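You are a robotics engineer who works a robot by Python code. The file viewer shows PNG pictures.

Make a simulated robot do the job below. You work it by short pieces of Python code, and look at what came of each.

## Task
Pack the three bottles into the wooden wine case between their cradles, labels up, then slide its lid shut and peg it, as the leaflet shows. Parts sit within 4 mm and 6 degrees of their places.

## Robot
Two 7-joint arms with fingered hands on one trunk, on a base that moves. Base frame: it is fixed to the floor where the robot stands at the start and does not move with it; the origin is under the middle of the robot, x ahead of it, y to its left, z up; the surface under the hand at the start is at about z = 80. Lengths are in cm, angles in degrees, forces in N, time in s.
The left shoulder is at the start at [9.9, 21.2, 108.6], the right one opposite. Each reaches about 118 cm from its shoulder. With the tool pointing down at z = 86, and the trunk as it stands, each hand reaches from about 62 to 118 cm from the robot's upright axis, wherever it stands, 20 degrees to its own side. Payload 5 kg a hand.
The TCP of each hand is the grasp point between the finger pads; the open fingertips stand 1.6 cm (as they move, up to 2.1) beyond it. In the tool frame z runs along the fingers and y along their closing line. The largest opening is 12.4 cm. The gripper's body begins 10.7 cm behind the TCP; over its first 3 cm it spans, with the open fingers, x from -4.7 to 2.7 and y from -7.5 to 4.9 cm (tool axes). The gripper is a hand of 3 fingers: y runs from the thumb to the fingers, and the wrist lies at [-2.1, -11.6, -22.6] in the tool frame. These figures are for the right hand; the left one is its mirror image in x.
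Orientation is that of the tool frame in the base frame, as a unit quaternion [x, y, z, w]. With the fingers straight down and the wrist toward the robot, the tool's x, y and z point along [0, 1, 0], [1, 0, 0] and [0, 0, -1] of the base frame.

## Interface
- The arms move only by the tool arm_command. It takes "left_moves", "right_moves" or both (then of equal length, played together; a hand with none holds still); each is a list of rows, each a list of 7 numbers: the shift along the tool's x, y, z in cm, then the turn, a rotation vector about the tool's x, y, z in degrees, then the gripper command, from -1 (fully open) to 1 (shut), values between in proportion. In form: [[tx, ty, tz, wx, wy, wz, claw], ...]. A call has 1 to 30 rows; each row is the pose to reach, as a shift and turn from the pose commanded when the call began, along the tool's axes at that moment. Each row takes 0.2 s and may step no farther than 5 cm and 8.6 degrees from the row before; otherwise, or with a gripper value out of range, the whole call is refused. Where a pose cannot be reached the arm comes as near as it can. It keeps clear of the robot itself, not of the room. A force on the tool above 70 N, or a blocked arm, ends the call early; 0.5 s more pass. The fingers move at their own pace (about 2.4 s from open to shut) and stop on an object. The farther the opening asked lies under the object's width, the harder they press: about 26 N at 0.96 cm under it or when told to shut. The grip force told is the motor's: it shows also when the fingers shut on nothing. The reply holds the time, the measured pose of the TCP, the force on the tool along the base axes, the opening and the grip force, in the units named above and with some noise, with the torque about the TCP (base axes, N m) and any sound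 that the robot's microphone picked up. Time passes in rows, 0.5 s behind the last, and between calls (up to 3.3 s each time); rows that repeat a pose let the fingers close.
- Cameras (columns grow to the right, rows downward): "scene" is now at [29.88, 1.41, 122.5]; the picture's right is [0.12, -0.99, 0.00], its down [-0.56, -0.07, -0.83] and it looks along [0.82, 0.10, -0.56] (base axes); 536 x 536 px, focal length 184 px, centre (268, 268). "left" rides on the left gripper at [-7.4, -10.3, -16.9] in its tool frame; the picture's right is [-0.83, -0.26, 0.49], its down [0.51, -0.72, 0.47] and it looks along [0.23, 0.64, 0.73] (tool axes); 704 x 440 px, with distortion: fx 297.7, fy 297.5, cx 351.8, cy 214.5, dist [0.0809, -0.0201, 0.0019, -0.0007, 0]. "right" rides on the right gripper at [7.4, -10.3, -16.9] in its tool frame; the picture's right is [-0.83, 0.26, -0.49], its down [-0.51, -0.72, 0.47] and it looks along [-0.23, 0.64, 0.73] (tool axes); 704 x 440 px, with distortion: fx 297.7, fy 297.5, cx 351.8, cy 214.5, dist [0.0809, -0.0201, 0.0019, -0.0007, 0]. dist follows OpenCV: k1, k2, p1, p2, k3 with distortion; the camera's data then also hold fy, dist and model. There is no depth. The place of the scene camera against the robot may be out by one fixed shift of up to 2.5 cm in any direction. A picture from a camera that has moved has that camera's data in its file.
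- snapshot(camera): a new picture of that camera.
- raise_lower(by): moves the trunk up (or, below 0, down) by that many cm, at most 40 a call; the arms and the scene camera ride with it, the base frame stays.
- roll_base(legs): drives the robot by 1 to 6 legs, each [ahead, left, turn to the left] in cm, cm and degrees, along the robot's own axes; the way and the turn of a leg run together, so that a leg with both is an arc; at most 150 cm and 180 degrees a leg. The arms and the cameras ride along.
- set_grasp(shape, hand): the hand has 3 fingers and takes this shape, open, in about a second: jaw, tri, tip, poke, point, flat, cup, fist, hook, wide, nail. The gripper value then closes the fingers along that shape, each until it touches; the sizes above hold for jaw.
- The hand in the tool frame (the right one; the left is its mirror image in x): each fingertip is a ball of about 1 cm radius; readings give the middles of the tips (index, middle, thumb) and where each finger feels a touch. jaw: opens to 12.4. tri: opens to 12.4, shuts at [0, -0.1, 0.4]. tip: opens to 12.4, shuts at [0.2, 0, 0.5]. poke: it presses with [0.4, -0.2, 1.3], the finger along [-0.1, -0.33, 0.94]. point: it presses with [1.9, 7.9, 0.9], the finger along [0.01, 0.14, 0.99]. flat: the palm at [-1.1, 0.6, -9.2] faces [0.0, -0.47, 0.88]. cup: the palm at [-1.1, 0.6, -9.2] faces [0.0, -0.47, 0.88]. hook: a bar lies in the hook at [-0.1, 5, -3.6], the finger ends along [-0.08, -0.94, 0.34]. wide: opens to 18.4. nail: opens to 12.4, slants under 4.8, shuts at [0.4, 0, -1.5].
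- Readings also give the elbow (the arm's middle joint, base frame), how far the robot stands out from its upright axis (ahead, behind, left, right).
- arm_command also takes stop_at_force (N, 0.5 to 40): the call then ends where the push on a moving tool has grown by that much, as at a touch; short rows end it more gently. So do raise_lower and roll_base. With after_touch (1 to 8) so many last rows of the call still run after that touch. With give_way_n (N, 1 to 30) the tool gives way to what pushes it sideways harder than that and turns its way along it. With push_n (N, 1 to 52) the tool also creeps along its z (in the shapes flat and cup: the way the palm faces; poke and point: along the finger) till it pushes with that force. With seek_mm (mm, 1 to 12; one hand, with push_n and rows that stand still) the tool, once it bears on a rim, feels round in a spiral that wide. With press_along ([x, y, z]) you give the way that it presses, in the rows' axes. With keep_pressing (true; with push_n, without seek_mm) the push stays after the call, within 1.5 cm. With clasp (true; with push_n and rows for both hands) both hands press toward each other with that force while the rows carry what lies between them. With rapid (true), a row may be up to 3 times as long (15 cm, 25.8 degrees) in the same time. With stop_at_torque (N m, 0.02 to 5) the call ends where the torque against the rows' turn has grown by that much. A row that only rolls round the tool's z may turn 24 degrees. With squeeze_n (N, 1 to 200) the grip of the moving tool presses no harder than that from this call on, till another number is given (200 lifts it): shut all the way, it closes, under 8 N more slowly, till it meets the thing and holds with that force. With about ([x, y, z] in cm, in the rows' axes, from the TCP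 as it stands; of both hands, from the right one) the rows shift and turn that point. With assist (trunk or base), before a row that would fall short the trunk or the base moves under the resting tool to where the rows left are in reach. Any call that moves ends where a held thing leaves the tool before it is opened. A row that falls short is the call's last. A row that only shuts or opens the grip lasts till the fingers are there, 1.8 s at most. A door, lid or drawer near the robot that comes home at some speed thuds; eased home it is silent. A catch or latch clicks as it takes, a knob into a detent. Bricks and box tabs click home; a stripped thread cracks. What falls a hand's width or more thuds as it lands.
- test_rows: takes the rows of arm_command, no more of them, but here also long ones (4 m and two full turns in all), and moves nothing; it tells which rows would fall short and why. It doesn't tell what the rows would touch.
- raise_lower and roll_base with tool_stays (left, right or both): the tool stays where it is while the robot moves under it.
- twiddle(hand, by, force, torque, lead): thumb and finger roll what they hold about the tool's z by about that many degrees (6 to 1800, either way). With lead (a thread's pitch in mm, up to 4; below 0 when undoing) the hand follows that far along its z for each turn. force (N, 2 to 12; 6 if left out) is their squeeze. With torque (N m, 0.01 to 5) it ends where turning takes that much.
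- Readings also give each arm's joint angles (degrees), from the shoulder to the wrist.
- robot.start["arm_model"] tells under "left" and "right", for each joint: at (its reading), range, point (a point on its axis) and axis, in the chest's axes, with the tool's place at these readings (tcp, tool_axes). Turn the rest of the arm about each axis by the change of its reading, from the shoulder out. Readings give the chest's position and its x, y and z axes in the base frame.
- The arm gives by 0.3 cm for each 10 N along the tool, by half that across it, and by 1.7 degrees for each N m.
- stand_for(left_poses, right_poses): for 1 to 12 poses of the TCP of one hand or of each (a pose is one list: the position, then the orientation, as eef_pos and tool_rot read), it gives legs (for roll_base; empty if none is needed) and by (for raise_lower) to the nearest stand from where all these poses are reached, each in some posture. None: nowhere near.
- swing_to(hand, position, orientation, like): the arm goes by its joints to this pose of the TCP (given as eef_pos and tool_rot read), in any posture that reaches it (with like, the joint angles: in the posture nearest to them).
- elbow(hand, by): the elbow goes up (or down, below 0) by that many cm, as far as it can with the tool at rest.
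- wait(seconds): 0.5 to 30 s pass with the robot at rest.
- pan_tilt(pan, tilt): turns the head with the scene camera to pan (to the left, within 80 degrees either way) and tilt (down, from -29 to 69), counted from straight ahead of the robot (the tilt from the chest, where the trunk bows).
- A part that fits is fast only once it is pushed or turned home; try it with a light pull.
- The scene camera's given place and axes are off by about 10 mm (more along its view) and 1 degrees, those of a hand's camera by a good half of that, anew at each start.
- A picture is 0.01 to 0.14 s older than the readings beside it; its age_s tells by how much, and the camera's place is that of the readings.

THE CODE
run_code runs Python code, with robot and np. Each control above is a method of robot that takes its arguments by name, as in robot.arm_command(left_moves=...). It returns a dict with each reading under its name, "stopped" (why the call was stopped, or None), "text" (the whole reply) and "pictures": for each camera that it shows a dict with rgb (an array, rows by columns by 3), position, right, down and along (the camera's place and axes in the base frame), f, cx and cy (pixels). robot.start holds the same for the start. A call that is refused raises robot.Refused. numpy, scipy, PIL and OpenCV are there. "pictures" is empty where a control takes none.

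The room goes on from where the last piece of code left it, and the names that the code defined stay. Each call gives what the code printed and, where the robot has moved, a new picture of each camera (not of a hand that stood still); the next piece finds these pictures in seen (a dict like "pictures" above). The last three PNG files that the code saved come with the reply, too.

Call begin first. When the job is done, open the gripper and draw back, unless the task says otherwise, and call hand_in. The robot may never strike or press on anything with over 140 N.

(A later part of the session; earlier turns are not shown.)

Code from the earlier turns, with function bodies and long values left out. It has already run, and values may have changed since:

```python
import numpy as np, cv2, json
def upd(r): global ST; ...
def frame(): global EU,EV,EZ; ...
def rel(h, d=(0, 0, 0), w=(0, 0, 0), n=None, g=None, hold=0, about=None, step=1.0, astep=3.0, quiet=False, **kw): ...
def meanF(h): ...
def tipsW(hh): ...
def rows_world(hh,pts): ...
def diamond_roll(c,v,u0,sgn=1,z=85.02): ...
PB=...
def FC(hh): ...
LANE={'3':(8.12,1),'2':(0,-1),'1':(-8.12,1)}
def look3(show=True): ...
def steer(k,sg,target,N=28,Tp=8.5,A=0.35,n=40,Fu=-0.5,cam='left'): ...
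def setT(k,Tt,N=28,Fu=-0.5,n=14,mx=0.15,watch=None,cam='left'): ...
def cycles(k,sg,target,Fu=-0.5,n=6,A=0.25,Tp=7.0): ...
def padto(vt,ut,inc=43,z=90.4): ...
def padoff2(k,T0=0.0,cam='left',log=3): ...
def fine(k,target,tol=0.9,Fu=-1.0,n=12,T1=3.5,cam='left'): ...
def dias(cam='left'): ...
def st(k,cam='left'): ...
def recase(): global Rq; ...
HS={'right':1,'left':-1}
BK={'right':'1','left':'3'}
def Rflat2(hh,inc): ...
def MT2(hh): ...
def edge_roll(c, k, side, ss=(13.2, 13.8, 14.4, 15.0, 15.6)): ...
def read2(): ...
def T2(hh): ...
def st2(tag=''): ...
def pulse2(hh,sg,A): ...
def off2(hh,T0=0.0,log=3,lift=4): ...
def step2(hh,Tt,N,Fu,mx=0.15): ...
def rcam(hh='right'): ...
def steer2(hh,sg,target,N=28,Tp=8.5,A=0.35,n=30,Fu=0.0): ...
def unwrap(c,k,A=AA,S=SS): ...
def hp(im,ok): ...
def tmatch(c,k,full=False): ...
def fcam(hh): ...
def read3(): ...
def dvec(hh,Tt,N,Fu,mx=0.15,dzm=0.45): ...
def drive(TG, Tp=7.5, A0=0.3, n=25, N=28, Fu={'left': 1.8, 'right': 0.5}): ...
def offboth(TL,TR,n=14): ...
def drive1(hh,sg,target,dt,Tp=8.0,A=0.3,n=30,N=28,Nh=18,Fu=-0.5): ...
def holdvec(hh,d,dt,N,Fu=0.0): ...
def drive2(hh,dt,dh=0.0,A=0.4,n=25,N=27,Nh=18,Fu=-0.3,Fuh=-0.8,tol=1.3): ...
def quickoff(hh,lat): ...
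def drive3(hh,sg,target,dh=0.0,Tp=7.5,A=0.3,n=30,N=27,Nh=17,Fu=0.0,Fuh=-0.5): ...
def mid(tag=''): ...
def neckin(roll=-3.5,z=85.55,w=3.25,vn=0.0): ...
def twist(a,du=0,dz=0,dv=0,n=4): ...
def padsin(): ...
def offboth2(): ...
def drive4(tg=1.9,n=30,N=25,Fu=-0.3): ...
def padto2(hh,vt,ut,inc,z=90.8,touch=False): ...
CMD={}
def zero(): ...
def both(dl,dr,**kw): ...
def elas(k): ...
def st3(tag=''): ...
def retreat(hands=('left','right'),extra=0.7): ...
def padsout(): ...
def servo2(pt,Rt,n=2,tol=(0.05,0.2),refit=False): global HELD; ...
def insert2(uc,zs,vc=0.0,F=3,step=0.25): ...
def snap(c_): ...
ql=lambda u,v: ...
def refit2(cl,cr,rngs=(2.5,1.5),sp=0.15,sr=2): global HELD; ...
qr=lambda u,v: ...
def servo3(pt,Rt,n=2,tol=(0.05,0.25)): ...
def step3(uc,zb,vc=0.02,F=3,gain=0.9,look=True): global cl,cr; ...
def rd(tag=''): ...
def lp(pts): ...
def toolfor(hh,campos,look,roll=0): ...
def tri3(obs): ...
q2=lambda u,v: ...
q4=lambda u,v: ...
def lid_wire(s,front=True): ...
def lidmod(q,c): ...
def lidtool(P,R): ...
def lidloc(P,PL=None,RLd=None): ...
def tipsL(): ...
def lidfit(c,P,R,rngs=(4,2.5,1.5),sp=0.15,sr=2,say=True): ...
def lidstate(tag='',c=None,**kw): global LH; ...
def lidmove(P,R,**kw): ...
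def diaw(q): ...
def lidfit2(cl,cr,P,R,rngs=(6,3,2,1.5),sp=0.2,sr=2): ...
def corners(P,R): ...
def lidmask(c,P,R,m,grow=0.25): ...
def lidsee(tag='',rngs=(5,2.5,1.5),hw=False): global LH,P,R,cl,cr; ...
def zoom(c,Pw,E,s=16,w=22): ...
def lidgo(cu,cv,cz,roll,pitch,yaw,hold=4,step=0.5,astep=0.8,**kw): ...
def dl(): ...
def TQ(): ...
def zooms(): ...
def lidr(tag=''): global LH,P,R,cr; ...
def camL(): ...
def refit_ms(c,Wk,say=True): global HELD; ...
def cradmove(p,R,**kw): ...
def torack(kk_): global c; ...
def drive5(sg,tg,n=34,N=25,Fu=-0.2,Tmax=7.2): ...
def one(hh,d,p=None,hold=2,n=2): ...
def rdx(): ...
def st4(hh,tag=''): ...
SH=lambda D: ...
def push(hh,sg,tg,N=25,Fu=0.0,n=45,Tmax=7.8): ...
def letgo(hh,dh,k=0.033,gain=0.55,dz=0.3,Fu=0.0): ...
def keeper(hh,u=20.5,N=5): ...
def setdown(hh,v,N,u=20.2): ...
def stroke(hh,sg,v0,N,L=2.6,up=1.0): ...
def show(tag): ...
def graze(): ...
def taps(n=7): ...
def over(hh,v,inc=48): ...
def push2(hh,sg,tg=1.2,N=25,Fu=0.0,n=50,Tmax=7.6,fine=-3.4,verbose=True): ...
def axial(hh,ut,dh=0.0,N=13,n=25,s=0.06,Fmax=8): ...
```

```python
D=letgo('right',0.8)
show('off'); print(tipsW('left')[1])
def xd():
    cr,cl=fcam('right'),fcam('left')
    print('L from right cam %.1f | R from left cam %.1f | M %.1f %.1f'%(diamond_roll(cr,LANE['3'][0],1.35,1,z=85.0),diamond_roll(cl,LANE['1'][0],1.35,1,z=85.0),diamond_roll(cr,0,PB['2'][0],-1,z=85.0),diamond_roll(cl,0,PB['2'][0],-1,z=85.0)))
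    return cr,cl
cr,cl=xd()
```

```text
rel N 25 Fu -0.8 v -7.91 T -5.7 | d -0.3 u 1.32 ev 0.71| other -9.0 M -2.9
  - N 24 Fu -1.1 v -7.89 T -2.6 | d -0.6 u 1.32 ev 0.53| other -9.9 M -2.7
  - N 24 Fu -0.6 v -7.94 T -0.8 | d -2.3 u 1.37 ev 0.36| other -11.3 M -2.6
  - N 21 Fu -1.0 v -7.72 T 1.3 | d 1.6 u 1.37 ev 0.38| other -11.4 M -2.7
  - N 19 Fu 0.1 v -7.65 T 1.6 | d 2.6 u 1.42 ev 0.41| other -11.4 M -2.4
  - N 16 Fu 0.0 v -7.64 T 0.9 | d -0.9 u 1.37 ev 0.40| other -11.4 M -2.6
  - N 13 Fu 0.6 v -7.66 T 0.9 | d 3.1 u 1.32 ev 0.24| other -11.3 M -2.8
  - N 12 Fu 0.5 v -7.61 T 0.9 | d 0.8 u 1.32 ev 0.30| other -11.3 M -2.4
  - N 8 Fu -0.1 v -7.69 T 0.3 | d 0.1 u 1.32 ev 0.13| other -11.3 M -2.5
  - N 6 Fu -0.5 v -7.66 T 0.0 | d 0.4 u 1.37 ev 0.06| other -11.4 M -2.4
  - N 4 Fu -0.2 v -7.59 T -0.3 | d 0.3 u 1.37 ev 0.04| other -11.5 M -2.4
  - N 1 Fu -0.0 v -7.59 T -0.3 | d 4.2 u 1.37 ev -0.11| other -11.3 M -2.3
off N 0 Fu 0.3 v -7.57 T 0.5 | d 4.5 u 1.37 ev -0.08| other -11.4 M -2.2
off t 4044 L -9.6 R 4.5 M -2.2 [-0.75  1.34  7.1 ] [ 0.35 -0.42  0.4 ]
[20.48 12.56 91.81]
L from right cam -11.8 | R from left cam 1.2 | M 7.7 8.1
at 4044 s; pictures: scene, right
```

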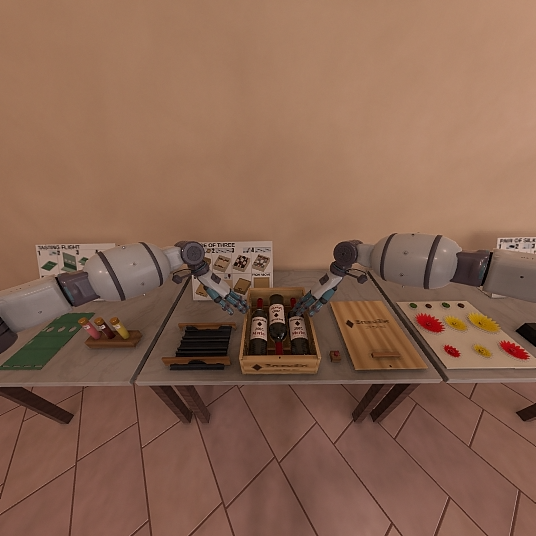

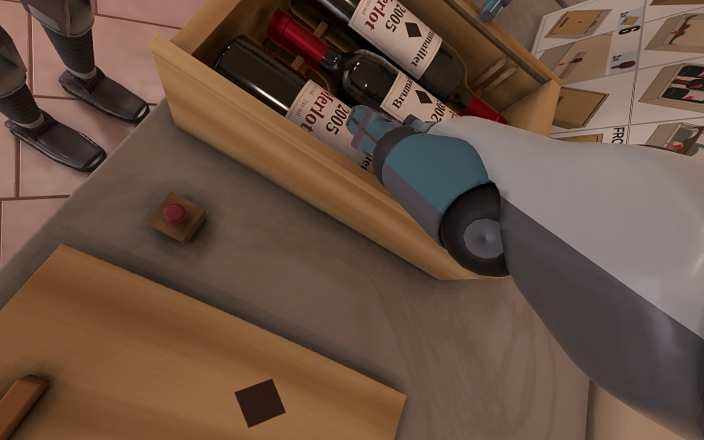

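```python
def padhold(hh,dh=0.5,N=9,v=None):
    v=LANE[BK[hh]][0]-0.1 if v is None else v
    padto2(hh,v,20.1,47); zero(); D=st4(hh,'hold')
    for i in range(10):
        F=meanF(hh)
        if abs(F[2]-N)<2 and abs(T2(hh))<1.2: break
        mv,ok=dvec(hh,0.0,N,0.0,mx=0.1); r=one(hh,mv); assert not r['stopped']; D=st4(hh,'  h')
    return D
D=padhold('right')
rel('left',1.8*EZ,n=1,hold=1,quiet=True)
over('left',7.3,47); padto2('left',7.35,20.1,47); zero(); show('pad')
D=push2('left',1,tg=1.0,Fu=0.0,n=45)
print(FC('right'))
```

```text
hold N 0 Fu -0.2 v -8.28 T 0.2 | d 5.7 u 1.37 ev 0.00| other -11.4 M -2.3
  h N 0 Fu -0.3 v -8.39 T 0.3 | d 5.4 u 1.37 ev -0.11| other -11.4 M -2.3
  h N 2 Fu 0.2 v -8.35 T 0.4 | d 5.8 u 1.32 ev -0.07| other -11.4 M -2.6
  h N 6 Fu 0.0 v -8.22 T 3.6 | d 6.3 u 1.32 ev 0.10| other -11.3 M -2.6
  h N 6 Fu 0.1 v -8.14 T 2.0 | d 6.0 u 1.37 ev 0.31| other -11.3 M -2.3
  h N 6 Fu 0.2 v -8.17 T 1.1 | d 5.8 u 1.37 ev 0.38| other -11.3 M -2.7
  h N 8 Fu -0.2 v -8.13 T 1.3 | d 5.9 u 1.32 ev 0.48| other -11.3 M -2.5
  h N 8 Fu 0.1 v -8.26 T 0.7 | d 5.8 u 1.32 ev 0.40| other -11.3 M -2.5
pad t 4064 L -9.4 R 5.7 M -2.4 [ 0.14 -0.05 -0.06] [-0.22 -0.8   8.94]
start N -0 Fu 0.1 v 7.43 T 0.1 | d -9.4 u 1.30 ev 0.00| other 3.8 M -2.3
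  N -0 Fu 0.1 v 7.33 T 0.2 | d -9.2 u 1.30 ev -0.11| other 3.7 M -2.6
  N 4 Fu -0.2 v 7.31 T -2.2 | d -9.8 u 1.30 ev -0.12| other 4.0 M -2.5
  N 4 Fu 0.0 v 6.90 T -0.2 | d -8.8 u 1.30 ev -0.74| other 4.0 M -2.7
  N 8 Fu 0.2 v 6.92 T 1.0 | d -8.6 u 1.30 ev -0.90| other 4.1 M -2.5
  N 12 Fu 0.2 v 6.98 T 0.4 | d -8.5 u 1.30 ev -1.02| other 3.8 M -2.6
  N 15 Fu 0.1 v 6.99 T 1.5 | d -7.9 u 1.30 ev -1.21| other 4.0 M -2.6
  N 19 Fu 0.6 v 7.00 T 1.2 | d -6.7 u 1.35 ev -1.35| other 3.9 M -2.4
  N 22 Fu 0.2 v 7.32 T 4.7 | d -5.2 u 1.30 ev -1.18| other 4.1 M -2.3
  N 24 Fu -0.0 v 7.19 T 2.8 | d -5.0 u 1.35 ev -1.28| other 4.1 M -2.4
  N 23 Fu 0.8 v 7.34 T 5.4 | d -4.2 u 1.35 ev -1.21| other 4.1 M -2.4
  N 24 Fu -0.1 v 7.35 T 5.2 | d -4.1 u 1.35 ev -1.27| other 4.2 M -2.5
  N 25 Fu -0.0 v 7.39 T 5.1 | d -3.9 u 1.35 ev -1.28| other 3.9 M -2.7
  N 24 Fu -0.2 v 7.39 T 5.8 | d -3.9 u 1.35 ev -1.33| other 3.8 M -2.6
  N 23 Fu 0.9 v 7.56 T 9.3 | d -3.4 u 1.30 ev -1.22| other 3.8 M -2.6
  N 24 Fu 0.2 v 7.35 T 7.5 | d -3.4 u 1.35 ev -1.44| other 3.0 M -2.7
  N 24 Fu -0.6 v 7.48 T 7.9 | d -3.6 u 1.35 ev -1.33| other 3.8 M -2.3
P N 25 Fu 0.4 v 7.48 T 8.3 | d -2.9 u 1.35 ev -1.33| other 4.0 M -2.1
  N 26 Fu 0.4 v 7.55 T 7.2 | d 0.1 u 1.35 ev -1.25| other 6.0 M -1.6
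  N 26 Fu -0.4 v 7.73 T 3.4 | d 3.0 u 1.35 ev -1.07| other 7.8 M -0.5
   done
[ 0.18 -0.3   6.02]
at 4089 s; pictures: scene, right, left
```

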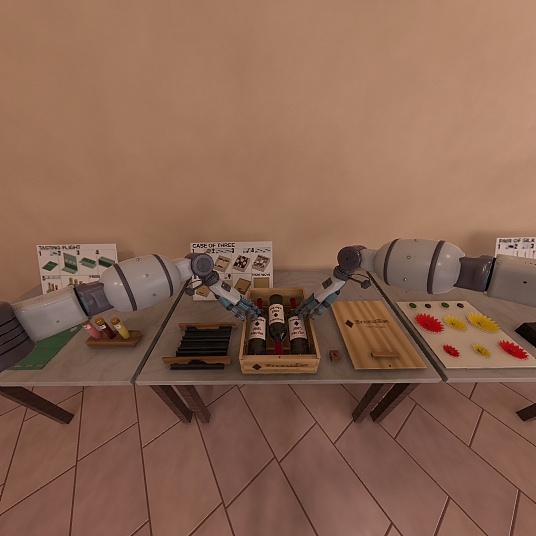

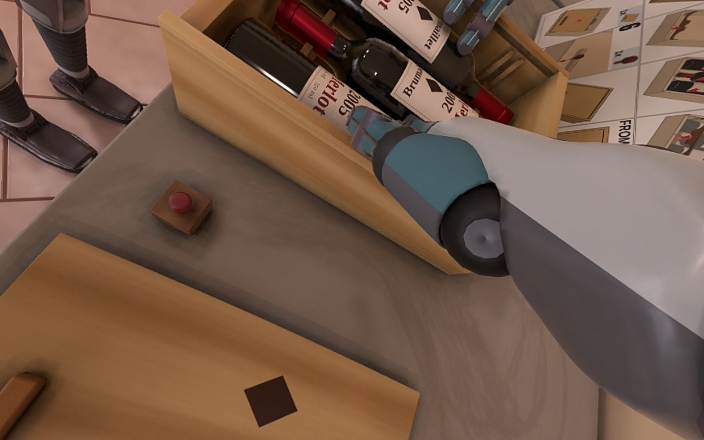

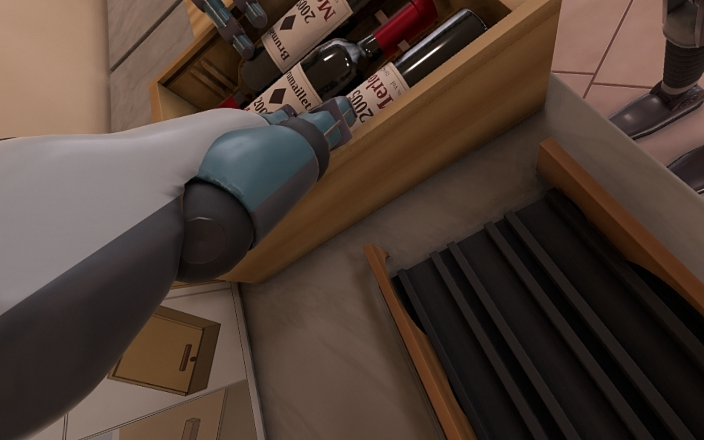

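```python
def ease(hh,dh,N,k=0.033,gain=0.5,n=8):
    D=st4(hh,'ease')
    for i in range(n):
        F=meanF(hh)
        if abs(F[2]-N)<2 and abs(T2(hh))<1.5: break
        e=float(np.clip((dh-D['c'])*0.064*gain,-0.1,0.1)); z=float(np.clip((F[2]-N)/9,-0.3,0.3))
        if abs(T2(hh))>1.0+0.08*F[2]: e=-float(np.clip(T2(hh)*0.03,-0.2,0.2)); z*=0.5
        du=-float(np.clip(0.03*(0-F@EU)-0.08*z,-0.1,0.1))
        r=one(hh,(e+HS[hh]*k*8*z)*EV+z*EZ+du*EU); assert not r['stopped']; D=st4(hh,'  e')
    return D
D=ease('left',0.0,16)
zero(); D=push2('right',-1,tg=1.8,n=45); show('both')
```

```text
ease N 26 Fu -0.4 v 7.73 T 3.4 | d 5.4 u 1.35 ev -1.07| other 8.1 M -0.6
  e N 27 Fu -0.8 v 7.96 T 0.7 | d 5.7 u 1.35 ev -0.71| other 8.4 M -0.7
  e N 24 Fu -0.9 v 7.85 T 0.5 | d 5.7 u 1.35 ev -0.64| other 9.0 M -0.6
  e N 22 Fu -1.1 v 7.95 T -1.0 | d 4.1 u 1.35 ev -0.36| other 9.1 M -0.9
  e N 19 Fu 0.1 v 7.73 T -2.5 | d 1.4 u 1.35 ev -0.40| other 9.2 M -1.4
  e N 17 Fu 0.1 v 7.79 T -1.4 | d 1.0 u 1.35 ev -0.37| other 9.0 M -1.3
start N 6 Fu -0.0 v -8.46 T -0.4 | d 10.1 u 1.32 ev 0.00| other 3.2 M -1.3
  N 10 Fu 0.3 v -8.52 T 0.7 | d 10.6 u 1.32 ev 0.08| other 4.7 M -1.0
  N 13 Fu 0.4 v -8.40 T -0.7 | d 9.6 u 1.27 ev 0.37| other 4.7 M -1.5
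  N 17 Fu 0.2 v -8.48 T -0.8 | d 10.0 u 1.32 ev 0.43| other 4.8 M -1.3
  N 20 Fu 0.1 v -8.50 T -1.4 | d 10.2 u 1.32 ev 0.54| other 4.3 M -1.0
  N 22 Fu 0.3 v -8.49 T -3.8 | d 9.0 u 1.32 ev 0.65| other 5.1 M -1.0
  N 24 Fu 0.2 v -8.58 T -4.4 | d 9.2 u 1.32 ev 0.55| other 5.0 M -1.2
  N 24 Fu -0.0 v -8.58 T -5.6 | d 8.7 u 1.27 ev 0.59| other 5.0 M -1.3
  N 24 Fu -0.6 v -8.57 T -6.2 | d 8.8 u 1.27 ev 0.66| other 5.0 M -1.3
  N 23 Fu -0.8 v -8.66 T -7.0 | d 8.0 u 1.32 ev 0.61| other 5.1 M -1.5
  N 25 Fu -0.4 v -8.69 T -7.9 | d 7.8 u 1.32 ev 0.61| other 5.1 M -1.5
P N 25 Fu 0.1 v -8.80 T -8.0 | d 6.8 u 1.32 ev 0.50| other 5.2 M -1.3
  N 25 Fu -0.2 v -8.83 T -8.6 | d 6.9 u 1.32 ev 0.47| other 5.1 M -1.4
P N 28 Fu 0.2 v -9.47 T -7.0 | d 9.4 u 1.27 ev -0.17| other 5.3 M -1.2
   off top
both t 4120 L 6.3 R 9.4 M -1.2 [ 1.1  -1.41 14.82] [ 0.19 -1.22 27.67]
at 4120 s; pictures: scene, right, left
```

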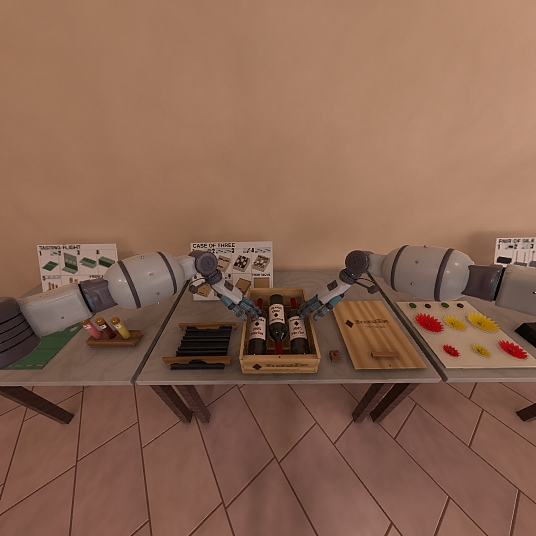

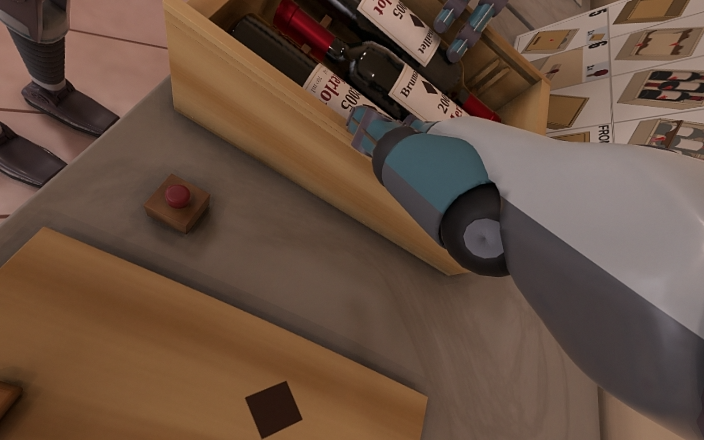

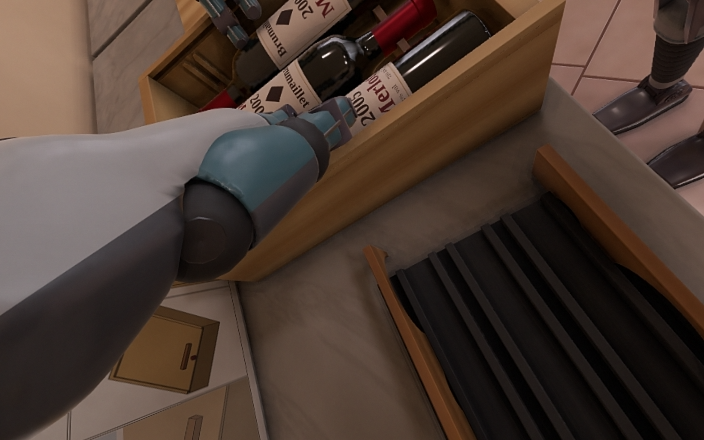

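```python
D=letgo('right',9.0); show('R off')
def setT(hh,Tt,N,n=6):
    for i in range(n):
        mv,ok=dvec(hh,Tt,N,0.0,mx=0.08)
        if ok: break
        r=one(hh,mv); assert not r['stopped']; st4(hh,'  t')
def wiggle(hh,A=0.2,k=2,dv=0.0):
    pts=[]
    for j in range(k): pts+=[A*EU+dv*EV,A*EU+dv*EV,-A*EU+dv*EV,-A*EU+dv*EV]
    pts+=[dv*EV]*4
    r=upd(robot.arm_command(**{hh+'_moves':rows_world(hh,pts)})); assert not r['stopped']
    CMD[hh]=CMD[hh]+np.array([0,dv,0]); return st4(hh,'  w')
setT('left',-2.5,14)
for i in range(3): D=wiggle('left',0.2)
```

```text
rel N 28 Fu 0.2 v -9.47 T -7.0 | d 9.4 u 1.27 ev -0.17| other 5.3 M -1.3
  - N 24 Fu -0.4 v -9.47 T -2.0 | d 10.5 u 1.27 ev -0.23| other 5.4 M -1.4
  - N 22 Fu -0.6 v -9.35 T 1.6 | d 10.5 u 1.32 ev -0.14| other 5.2 M -1.5
  - N 18 Fu -0.3 v -9.43 T 2.3 | d 10.7 u 1.32 ev -0.25| other 5.4 M -1.4
  - N 15 Fu 0.2 v -9.34 T 3.3 | d 10.9 u 1.27 ev -0.18| other 5.3 M -1.7
  - N 14 Fu -0.1 v -9.42 T 2.0 | d 10.8 u 1.27 ev -0.14| other 5.4 M -1.6
  - N 13 Fu 0.1 v -9.37 T 2.7 | d 10.8 u 1.27 ev -0.11| other 5.3 M -1.7
  - N 10 Fu 0.4 v -9.41 T 1.4 | d 10.5 u 1.27 ev -0.10| other 5.3 M -2.0
  - N 8 Fu 0.2 v -9.29 T 0.4 | d 10.5 u 1.27 ev -0.00| other 5.3 M -1.7
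  - N 5 Fu 0.5 v -9.43 T 0.3 | d 10.5 u 1.27 ev -0.17| other 5.3 M -1.5
  - N 3 Fu 0.3 v -9.50 T -0.5 | d 9.9 u 1.27 ev -0.27| other 5.4 M -1.7
  - N -0 Fu -0.1 v -9.53 T -0.1 | d 10.2 u 1.27 ev -0.36| other 5.5 M -1.9
off N 1 Fu -0.5 v -9.51 T -0.3 | d 10.6 u 1.27 ev -0.34| other 5.5 M -1.3
R off t 4134 L 6.6 R 10.6 M -1.3 [-0.75 -1.73 15.92] [-0.51  0.18  0.54]
  t N 16 Fu -0.5 v 7.38 T -2.2 | d 6.5 u 1.25 ev -0.26| other 9.4 M -1.5
  w N 15 Fu -0.6 v 7.46 T -0.8 | d 6.6 u 1.30 ev -0.18| other 9.3 M -1.4
  w N 15 Fu -0.5 v 7.45 T -0.2 | d 6.5 u 1.30 ev -0.20| other 9.3 M -1.5
  w N 14 Fu -0.1 v 7.40 T -0.5 | d 6.9 u 1.35 ev -0.24| other 9.5 M -1.7
at 4143 s; pictures: scene, right
```

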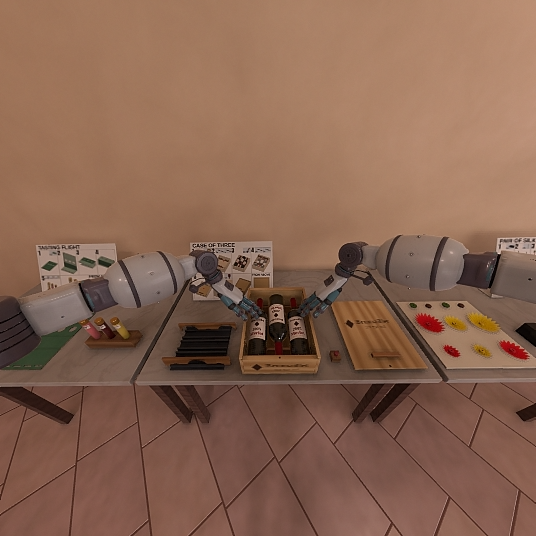

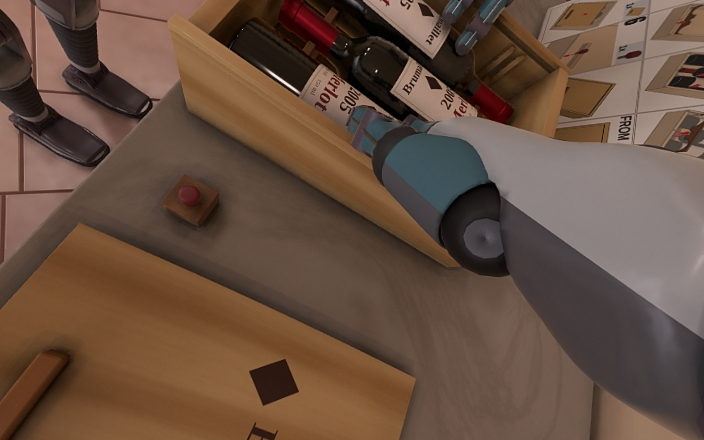

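```python
over('right',-7.3,47); padto2('right',-7.3,20.1,47); zero(); show('pad')
D=push2('right',-1,tg=1.5,n=45); show('both')
```

```text
pad t 4150 L 6.6 R 10.4 M -1.2 [-0.05 -1.81 14.73] [ 0.09 -0.04 -0.06]
start N -0 Fu 0.1 v -7.22 T 0.0 | d 10.4 u 1.27 ev 0.00| other 5.6 M -1.2
  N -0 Fu -0.3 v -7.23 T -0.2 | d 10.3 u 1.32 ev -0.00| other 5.6 M -1.1
  N 2 Fu 0.5 v -7.09 T 0.1 | d 10.6 u 1.27 ev 0.14| other 5.6 M -1.3
  N 5 Fu 0.5 v -6.91 T 1.4 | d 10.7 u 1.27 ev 0.47| other 5.6 M -1.4
  N 7 Fu 0.8 v -7.08 T 0.1 | d 9.9 u 1.27 ev 0.52| other 5.6 M -1.3
  N 11 Fu 0.8 v -7.14 T -0.7 | d 8.1 u 1.27 ev 0.67| other 5.8 M -1.6
  N 15 Fu -0.0 v -7.23 T -1.2 | d 7.9 u 1.27 ev 0.76| other 5.8 M -1.6
  N 18 Fu -0.1 v -7.24 T -1.5 | d 6.8 u 1.27 ev 0.91| other 5.8 M -2.0
  N 22 Fu -0.1 v -7.34 T -1.2 | d 6.5 u 1.32 ev 0.96| other 5.9 M -1.6
  N 24 Fu 0.1 v -7.38 T -3.5 | d 6.3 u 1.27 ev 1.02| other 6.0 M -2.0
  N 23 Fu -0.0 v -7.22 T -4.3 | d 5.8 u 1.27 ev 1.26| other 5.9 M -2.0
  N 24 Fu 0.0 v -7.36 T -7.1 | d 5.5 u 1.27 ev 1.19| other 6.1 M -2.0
P N 24 Fu 0.0 v -7.35 T -5.8 | d 4.5 u 1.27 ev 1.21| other 6.3 M -1.9
  N 24 Fu 0.2 v -7.41 T -7.1 | d 3.7 u 1.27 ev 1.20| other 6.5 M -1.8
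  N 24 Fu 0.2 v -7.37 T -7.2 | d 3.3 u 1.27 ev 1.26| other 6.5 M -2.0
  N 25 Fu 0.0 v -7.42 T -5.4 | d 3.6 u 1.27 ev 1.23| other 6.6 M -2.0
  N 24 Fu 0.2 v -7.67 T -8.2 | d 2.9 u 1.27 ev 1.03| other 7.0 M -2.0
  N 24 Fu -0.7 v -7.62 T -8.4 | d 2.7 u 1.27 ev 1.08| other 6.9 M -2.0
  N 24 Fu -0.3 v -7.61 T -8.3 | d 2.7 u 1.27 ev 1.09| other 6.9 M -2.0
  N 24 Fu 0.1 v -7.51 T -8.1 | d 2.6 u 1.27 ev 1.20| other 6.9 M -1.9
P N 24 Fu 0.4 v -7.65 T -7.9 | d 2.5 u 1.27 ev 1.06| other 7.0 M -2.0
  N 24 Fu 0.3 v -7.66 T -7.6 | d 2.1 u 1.27 ev 1.05| other 7.1 M -1.8
  N 24 Fu -0.1 v -7.67 T -7.5 | d 1.9 u 1.27 ev 1.06| other 7.2 M -1.9
  N 25 Fu 0.5 v -7.62 T -7.9 | d 1.1 u 1.27 ev 1.12| other 7.4 M -1.7
  N 24 Fu -0.0 v -7.70 T -8.3 | d 1.2 u 1.27 ev 1.04| other 7.4 M -2.1
  N 24 Fu -0.3 v -7.71 T -7.3 | d 1.1 u 1.27 ev 1.04| other 7.4 M -2.1
  N 25 Fu -0.8 v -7.75 T -6.4 | d 1.0 u 1.27 ev 1.02| other 7.5 M -2.2
P N 24 Fu 0.3 v -7.78 T -7.2 | d -0.6 u 1.27 ev 1.01| other 7.8 M -1.9
  N 24 Fu 0.4 v -7.91 T -6.5 | d -2.0 u 1.27 ev 0.88| other 7.9 M -2.2
   done
both t 4183 L 9.7 R -2.1 M -2.1 [ 0.41 -3.19 14.29] [ 0.42  8.35 24.48]
at 4183 s; pictures: scene, right
```

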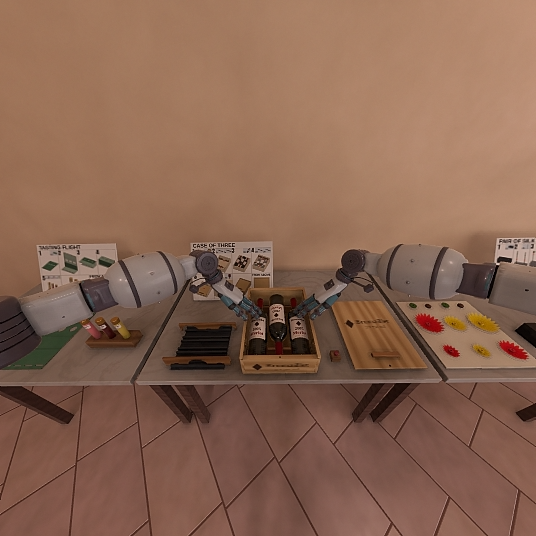

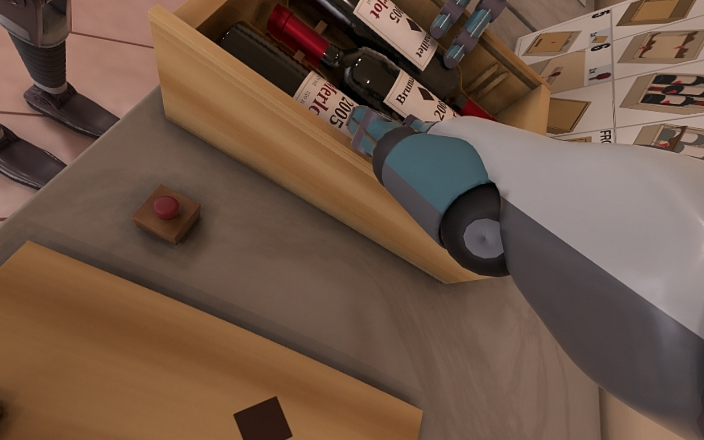

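```python
D=letgo('right',-0.5,dz=0.4); show('R off')
keeper('right',N=8); show('keeper')
D=letgo('left',9.0,dz=0.5); show('L off')
cr,cl=xd()
```

```text
rel N 24 Fu 0.4 v -7.91 T -6.5 | d -2.1 u 1.27 ev 0.88| other 7.9 M -2.2
  - N 26 Fu -0.5 v -7.79 T -3.2 | d -2.3 u 1.27 ev 0.80| other 8.2 M -2.1
  - N 26 Fu -0.4 v -7.89 T -2.2 | d -3.4 u 1.27 ev 0.53| other 9.0 M -2.2
  - N 22 Fu -0.5 v -7.82 T 2.3 | d -4.0 u 1.32 ev 0.39| other 9.1 M -2.1
  - N 19 Fu -0.2 v -7.51 T 4.0 | d -0.1 u 1.32 ev 0.48| other 9.3 M -1.5
  - N 17 Fu 0.3 v -7.35 T 4.5 | d 1.7 u 1.27 ev 0.78| other 9.2 M -1.3
  - N 17 Fu 0.3 v -7.70 T 0.5 | d -1.5 u 1.27 ev 0.59| other 9.4 M -1.6
  - N 15 Fu -0.1 v -7.62 T 0.3 | d -2.3 u 1.27 ev 0.52| other 9.1 M -1.7
  - N 12 Fu 0.1 v -7.51 T 1.1 | d -1.6 u 1.27 ev 0.46| other 9.0 M -1.7
  - N 8 Fu -0.1 v -7.48 T 0.6 | d -1.5 u 1.27 ev 0.35| other 9.3 M -1.4
  - N 5 Fu 0.1 v -7.53 T 0.4 | d -1.2 u 1.27 ev 0.16| other 9.4 M -1.4
  - N 2 Fu 0.0 v -7.50 T 0.0 | d -1.1 u 1.27 ev 0.06| other 9.3 M -1.3
  - N 0 Fu 0.3 v -7.60 T -0.1 | d -1.6 u 1.27 ev -0.14| other 9.3 M -1.2
off N 0 Fu -0.1 v -7.39 T -0.0 | d -2.0 u 1.32 ev 0.07| other 9.3 M -1.0
R off t 4210 L 10.1 R -2.1 M -1.0 [-0.41 -0.11 14.26] [-0.12  0.04  0.1 ]
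keeper [-0.47 -3.27  7.95] [ 20.63 -12.62  91.76] [None, [-1.48, 13.38, -1.81], None]
keeper t 4215 L 10.9 R -3.2 M -1.5 [-0.22 -1.   14.31] [-0.47 -3.27  7.95]
rel N 14 Fu -0.2 v 7.49 T -0.8 | d 10.9 u 1.30 ev 0.07| other -4.4 M -1.6
  - N 10 Fu 0.3 v 7.42 T 0.7 | d 10.9 u 1.30 ev 0.20| other -4.6 M -1.3
  - N 6 Fu 0.2 v 7.42 T 0.4 | d 10.6 u 1.30 ev 0.40| other -5.1 M -1.4
  - N 3 Fu 0.3 v 7.24 T -1.1 | d 10.6 u 1.35 ev 0.40| other -5.2 M -1.3
  - N 0 Fu 0.2 v 7.14 T -0.4 | d 10.6 u 1.25 ev 0.46| other -5.0 M -1.3
off N -0 Fu -0.1 v 7.05 T -0.2 | d 10.5 u 1.25 ev 0.37| other -5.3 M -1.3
L off t 4222 L 10.5 R -4.2 M -1.3 [-0.08  0.27 -0.3 ] [-1.41 -1.34  7.9 ]
L from right cam 7.2 | R from left cam -4.3 | M 8.6 9.0
at 4222 s; pictures: scene, right, left
```

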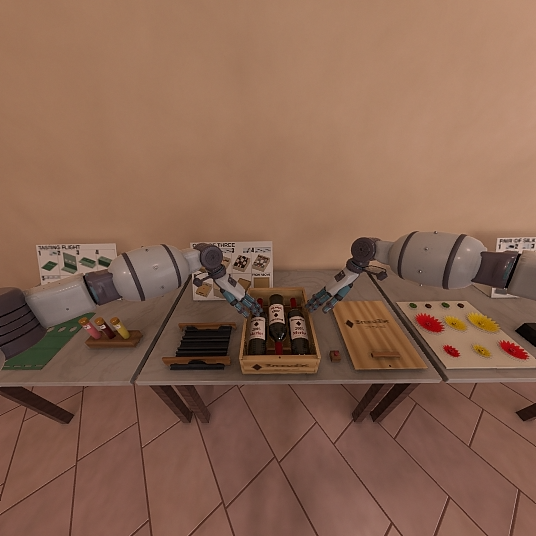

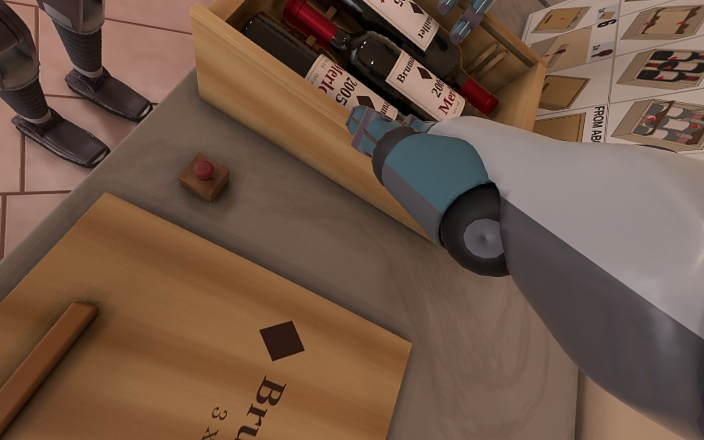

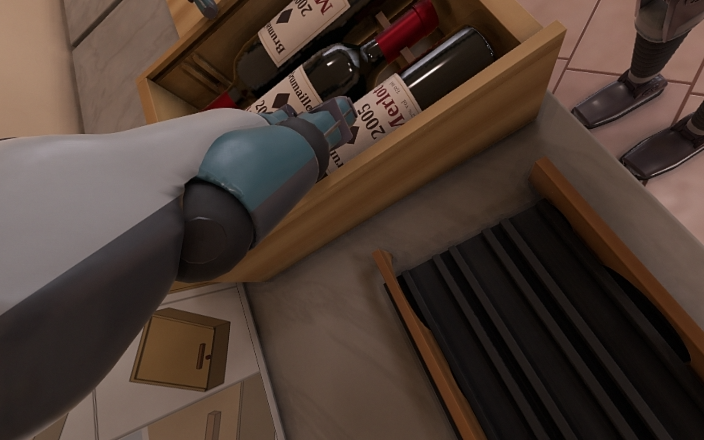

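```python
over('left',8.8,47); padto2('left',8.8,20.1,47); zero(); show('pad')
D=push2('left',-1,tg=0.8,n=45); show('end')
```

```text
pad t 4228 L 10.4 R -4.0 M -1.2 [ 0.22 -0.04 -0.14] [-0.49 -1.08  8.26]
start N -0 Fu 0.2 v 8.64 T 0.0 | d 10.4 u 1.30 ev 0.00| other -4.9 M -1.2
  N 0 Fu -0.2 v 8.70 T 0.2 | d 10.3 u 1.35 ev 0.06| other -4.8 M -1.1
  N 3 Fu -0.3 v 8.57 T -0.7 | d 9.9 u 1.30 ev -0.07| other -4.8 M -1.1
  N 7 Fu 0.3 v 8.56 T -1.4 | d 8.8 u 1.35 ev -0.08| other -5.0 M -1.3
  N 10 Fu -0.3 v 8.47 T -3.0 | d 7.2 u 1.30 ev -0.16| other -5.3 M -1.4
  N 14 Fu -0.3 v 8.40 T -3.7 | d 6.8 u 1.35 ev -0.28| other -5.4 M -1.5
  N 17 Fu -0.3 v 8.51 T -3.5 | d 6.2 u 1.30 ev -0.24| other -5.1 M -1.3
  N 22 Fu 0.1 v 8.57 T -2.6 | d 6.5 u 1.30 ev -0.23| other -5.3 M -1.4
  N 23 Fu -0.1 v 8.65 T -2.0 | d 6.9 u 1.30 ev -0.17| other -5.3 M -1.4
  N 24 Fu -0.1 v 8.54 T -3.2 | d 6.3 u 1.30 ev -0.21| other -5.3 M -1.4
  N 25 Fu -0.1 v 8.57 T -1.7 | d 6.7 u 1.35 ev -0.10| other -5.6 M -1.4
  N 26 Fu 0.0 v 8.42 T -3.7 | d 6.1 u 1.35 ev -0.17| other -5.7 M -1.4
  N 25 Fu -0.4 v 8.44 T -4.6 | d 5.8 u 1.35 ev -0.07| other -5.7 M -1.5
  N 25 Fu -0.2 v 8.50 T -5.4 | d 5.9 u 1.35 ev 0.04| other -5.6 M -1.7
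  N 26 Fu -0.4 v 8.49 T -6.5 | d 5.5 u 1.30 ev 0.08| other -5.5 M -1.4
P N 27 Fu -0.0 v 8.52 T -7.9 | d 5.0 u 1.30 ev 0.16| other -5.4 M -1.3
  N 25 Fu -0.6 v 8.56 T -7.4 | d 4.9 u 1.30 ev 0.21| other -5.5 M -1.4
P N 24 Fu -0.1 v 8.43 T -7.3 | d 4.8 u 1.30 ev 0.10| other -5.4 M -1.5
P N 25 Fu -0.1 v 8.45 T -7.0 | d 4.6 u 1.30 ev 0.14| other -5.4 M -1.5
P N 26 Fu 0.3 v 8.43 T -7.9 | d 3.9 u 1.30 ev 0.14| other -5.6 M -1.8
  N 25 Fu 0.6 v 8.27 T -7.2 | d 3.7 u 1.30 ev -0.02| other -5.8 M -1.9
P N 25 Fu 0.1 v 8.25 T -7.7 | d 3.6 u 1.35 ev -0.02| other -5.8 M -2.0
P N 25 Fu -0.1 v 8.10 T -8.2 | d 3.2 u 1.30 ev -0.17| other -5.8 M -1.9
  N 25 Fu -0.0 v 8.24 T -7.7 | d 3.1 u 1.30 ev -0.03| other -6.0 M -1.9
  N 24 Fu 0.1 v 8.11 T -7.3 | d 2.1 u 1.30 ev -0.16| other -6.7 M -1.9
  N 24 Fu 0.4 v 8.18 T -5.8 | d 0.7 u 1.30 ev -0.09| other -8.0 M -2.2
  N 24 Fu 0.5 v 8.08 T -3.8 | d -1.8 u 1.30 ev -0.19| other -10.7 M -2.3
   done
end t 4263 L -2.3 R -9.5 M -2.5 [ 0.49  4.12 24.4 ] [-0.2   0.05  6.21]
at 4266 s; pictures: scene, left
```

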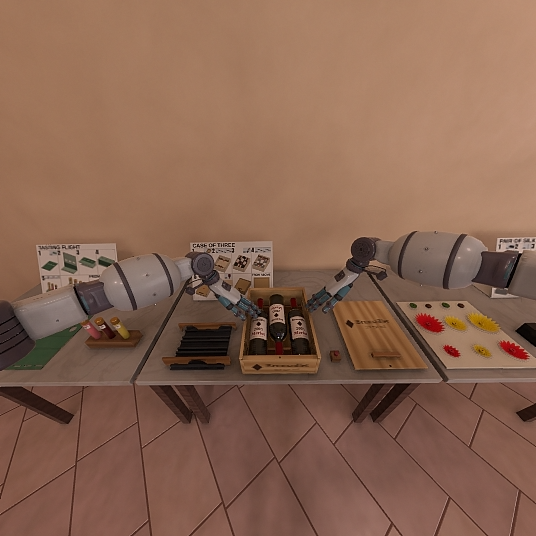

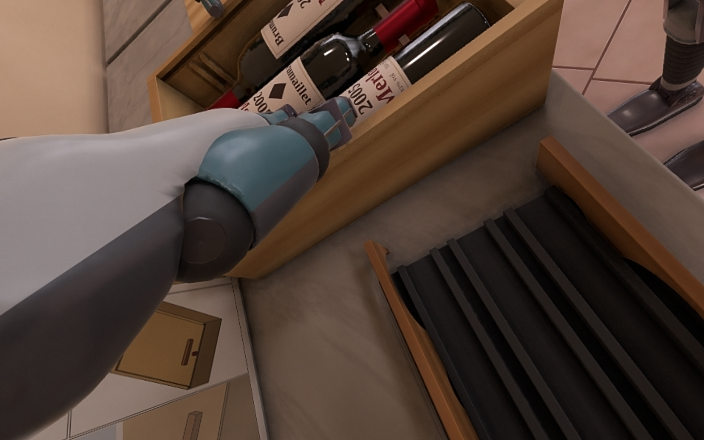

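```python
D=letgo('left',-2.0,dz=0.5); show('L off')
padto2('left',8.7,20.1,47); zero(); D=st4('left','hold')
for i in range(8):
    F=meanF('left')
    if abs(F[2]-8)<1.6 and abs(T2('left'))<1.0: break
    mv,ok=dvec('left',0.0,8,0.0,mx=0.08,dzm=0.3); r=one('left',mv); assert not r['stopped']; D=st4('left','  h')
```

```text
rel N 24 Fu 0.5 v 8.08 T -3.8 | d -4.9 u 1.20 ev -0.19| other -11.4 M -2.2
  - N 21 Fu 1.2 v 7.96 T 1.2 | d -4.8 u 1.20 ev -0.37| other -11.6 M -2.3
  - N 18 Fu 0.7 v 8.12 T 2.0 | d -0.9 u 1.20 ev -0.18| other -11.5 M -2.3
  - N 14 Fu 0.2 v 7.86 T 0.7 | d -4.7 u 1.15 ev -0.27| other -11.5 M -2.2
  - N 10 Fu -0.0 v 7.95 T 0.4 | d -5.1 u 1.15 ev -0.15| other -11.6 M -2.1
  - N 5 Fu 0.3 v 7.98 T 0.7 | d -4.8 u 1.20 ev -0.09| other -11.2 M -2.1
  - N 3 Fu 0.0 v 8.03 T 0.8 | d -4.6 u 1.20 ev -0.00| other -11.1 M -2.0
  - N -0 Fu -0.2 v 8.58 T -0.2 | d -5.2 u 1.15 ev 0.55| other -11.4 M -2.0
off N 0 Fu 0.2 v 8.67 T -0.0 | d -5.1 u 1.10 ev 0.64| other -11.4 M -2.2
L off t 4283 L -5.1 R -9.7 M -2.2 [0.18 0.05 0.12] [-0.91 -0.34  6.31]
hold N 0 Fu 0.1 v 8.62 T -0.1 | d -5.3 u 1.10 ev 0.00| other -11.5 M -2.0
  h N -0 Fu -0.0 v 8.86 T -0.3 | d -5.2 u 1.10 ev 0.24| other -11.4 M -2.0
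  h N 0 Fu -0.2 v 8.48 T 0.6 | d -5.5 u 1.10 ev -0.13| other -11.2 M -1.7
  h N 0 Fu 0.0 v 8.68 T -0.2 | d -5.5 u 1.10 ev 0.07| other -11.1 M -1.9
  h N 1 Fu -0.0 v 8.00 T 0.1 | d -5.3 u 1.15 ev -0.61| other -11.2 M -2.0
  h N 3 Fu 0.2 v 7.59 T -1.0 | d -5.8 u 1.15 ev -1.02| other -11.1 M -1.8
  h N 5 Fu 0.4 v 7.67 T -1.1 | d -6.0 u 1.20 ev -1.03| other -11.0 M -1.6
  h N 6 Fu 0.1 v 7.84 T 0.1 | d -5.6 u 1.15 ev -0.94| other -10.9 M -1.9
  h N 8 Fu -0.1 v 7.86 T -1.8 | d -5.8 u 1.15 ev -0.95| other -11.1 M -1.8
at 4299 s; pictures: scene, left
```

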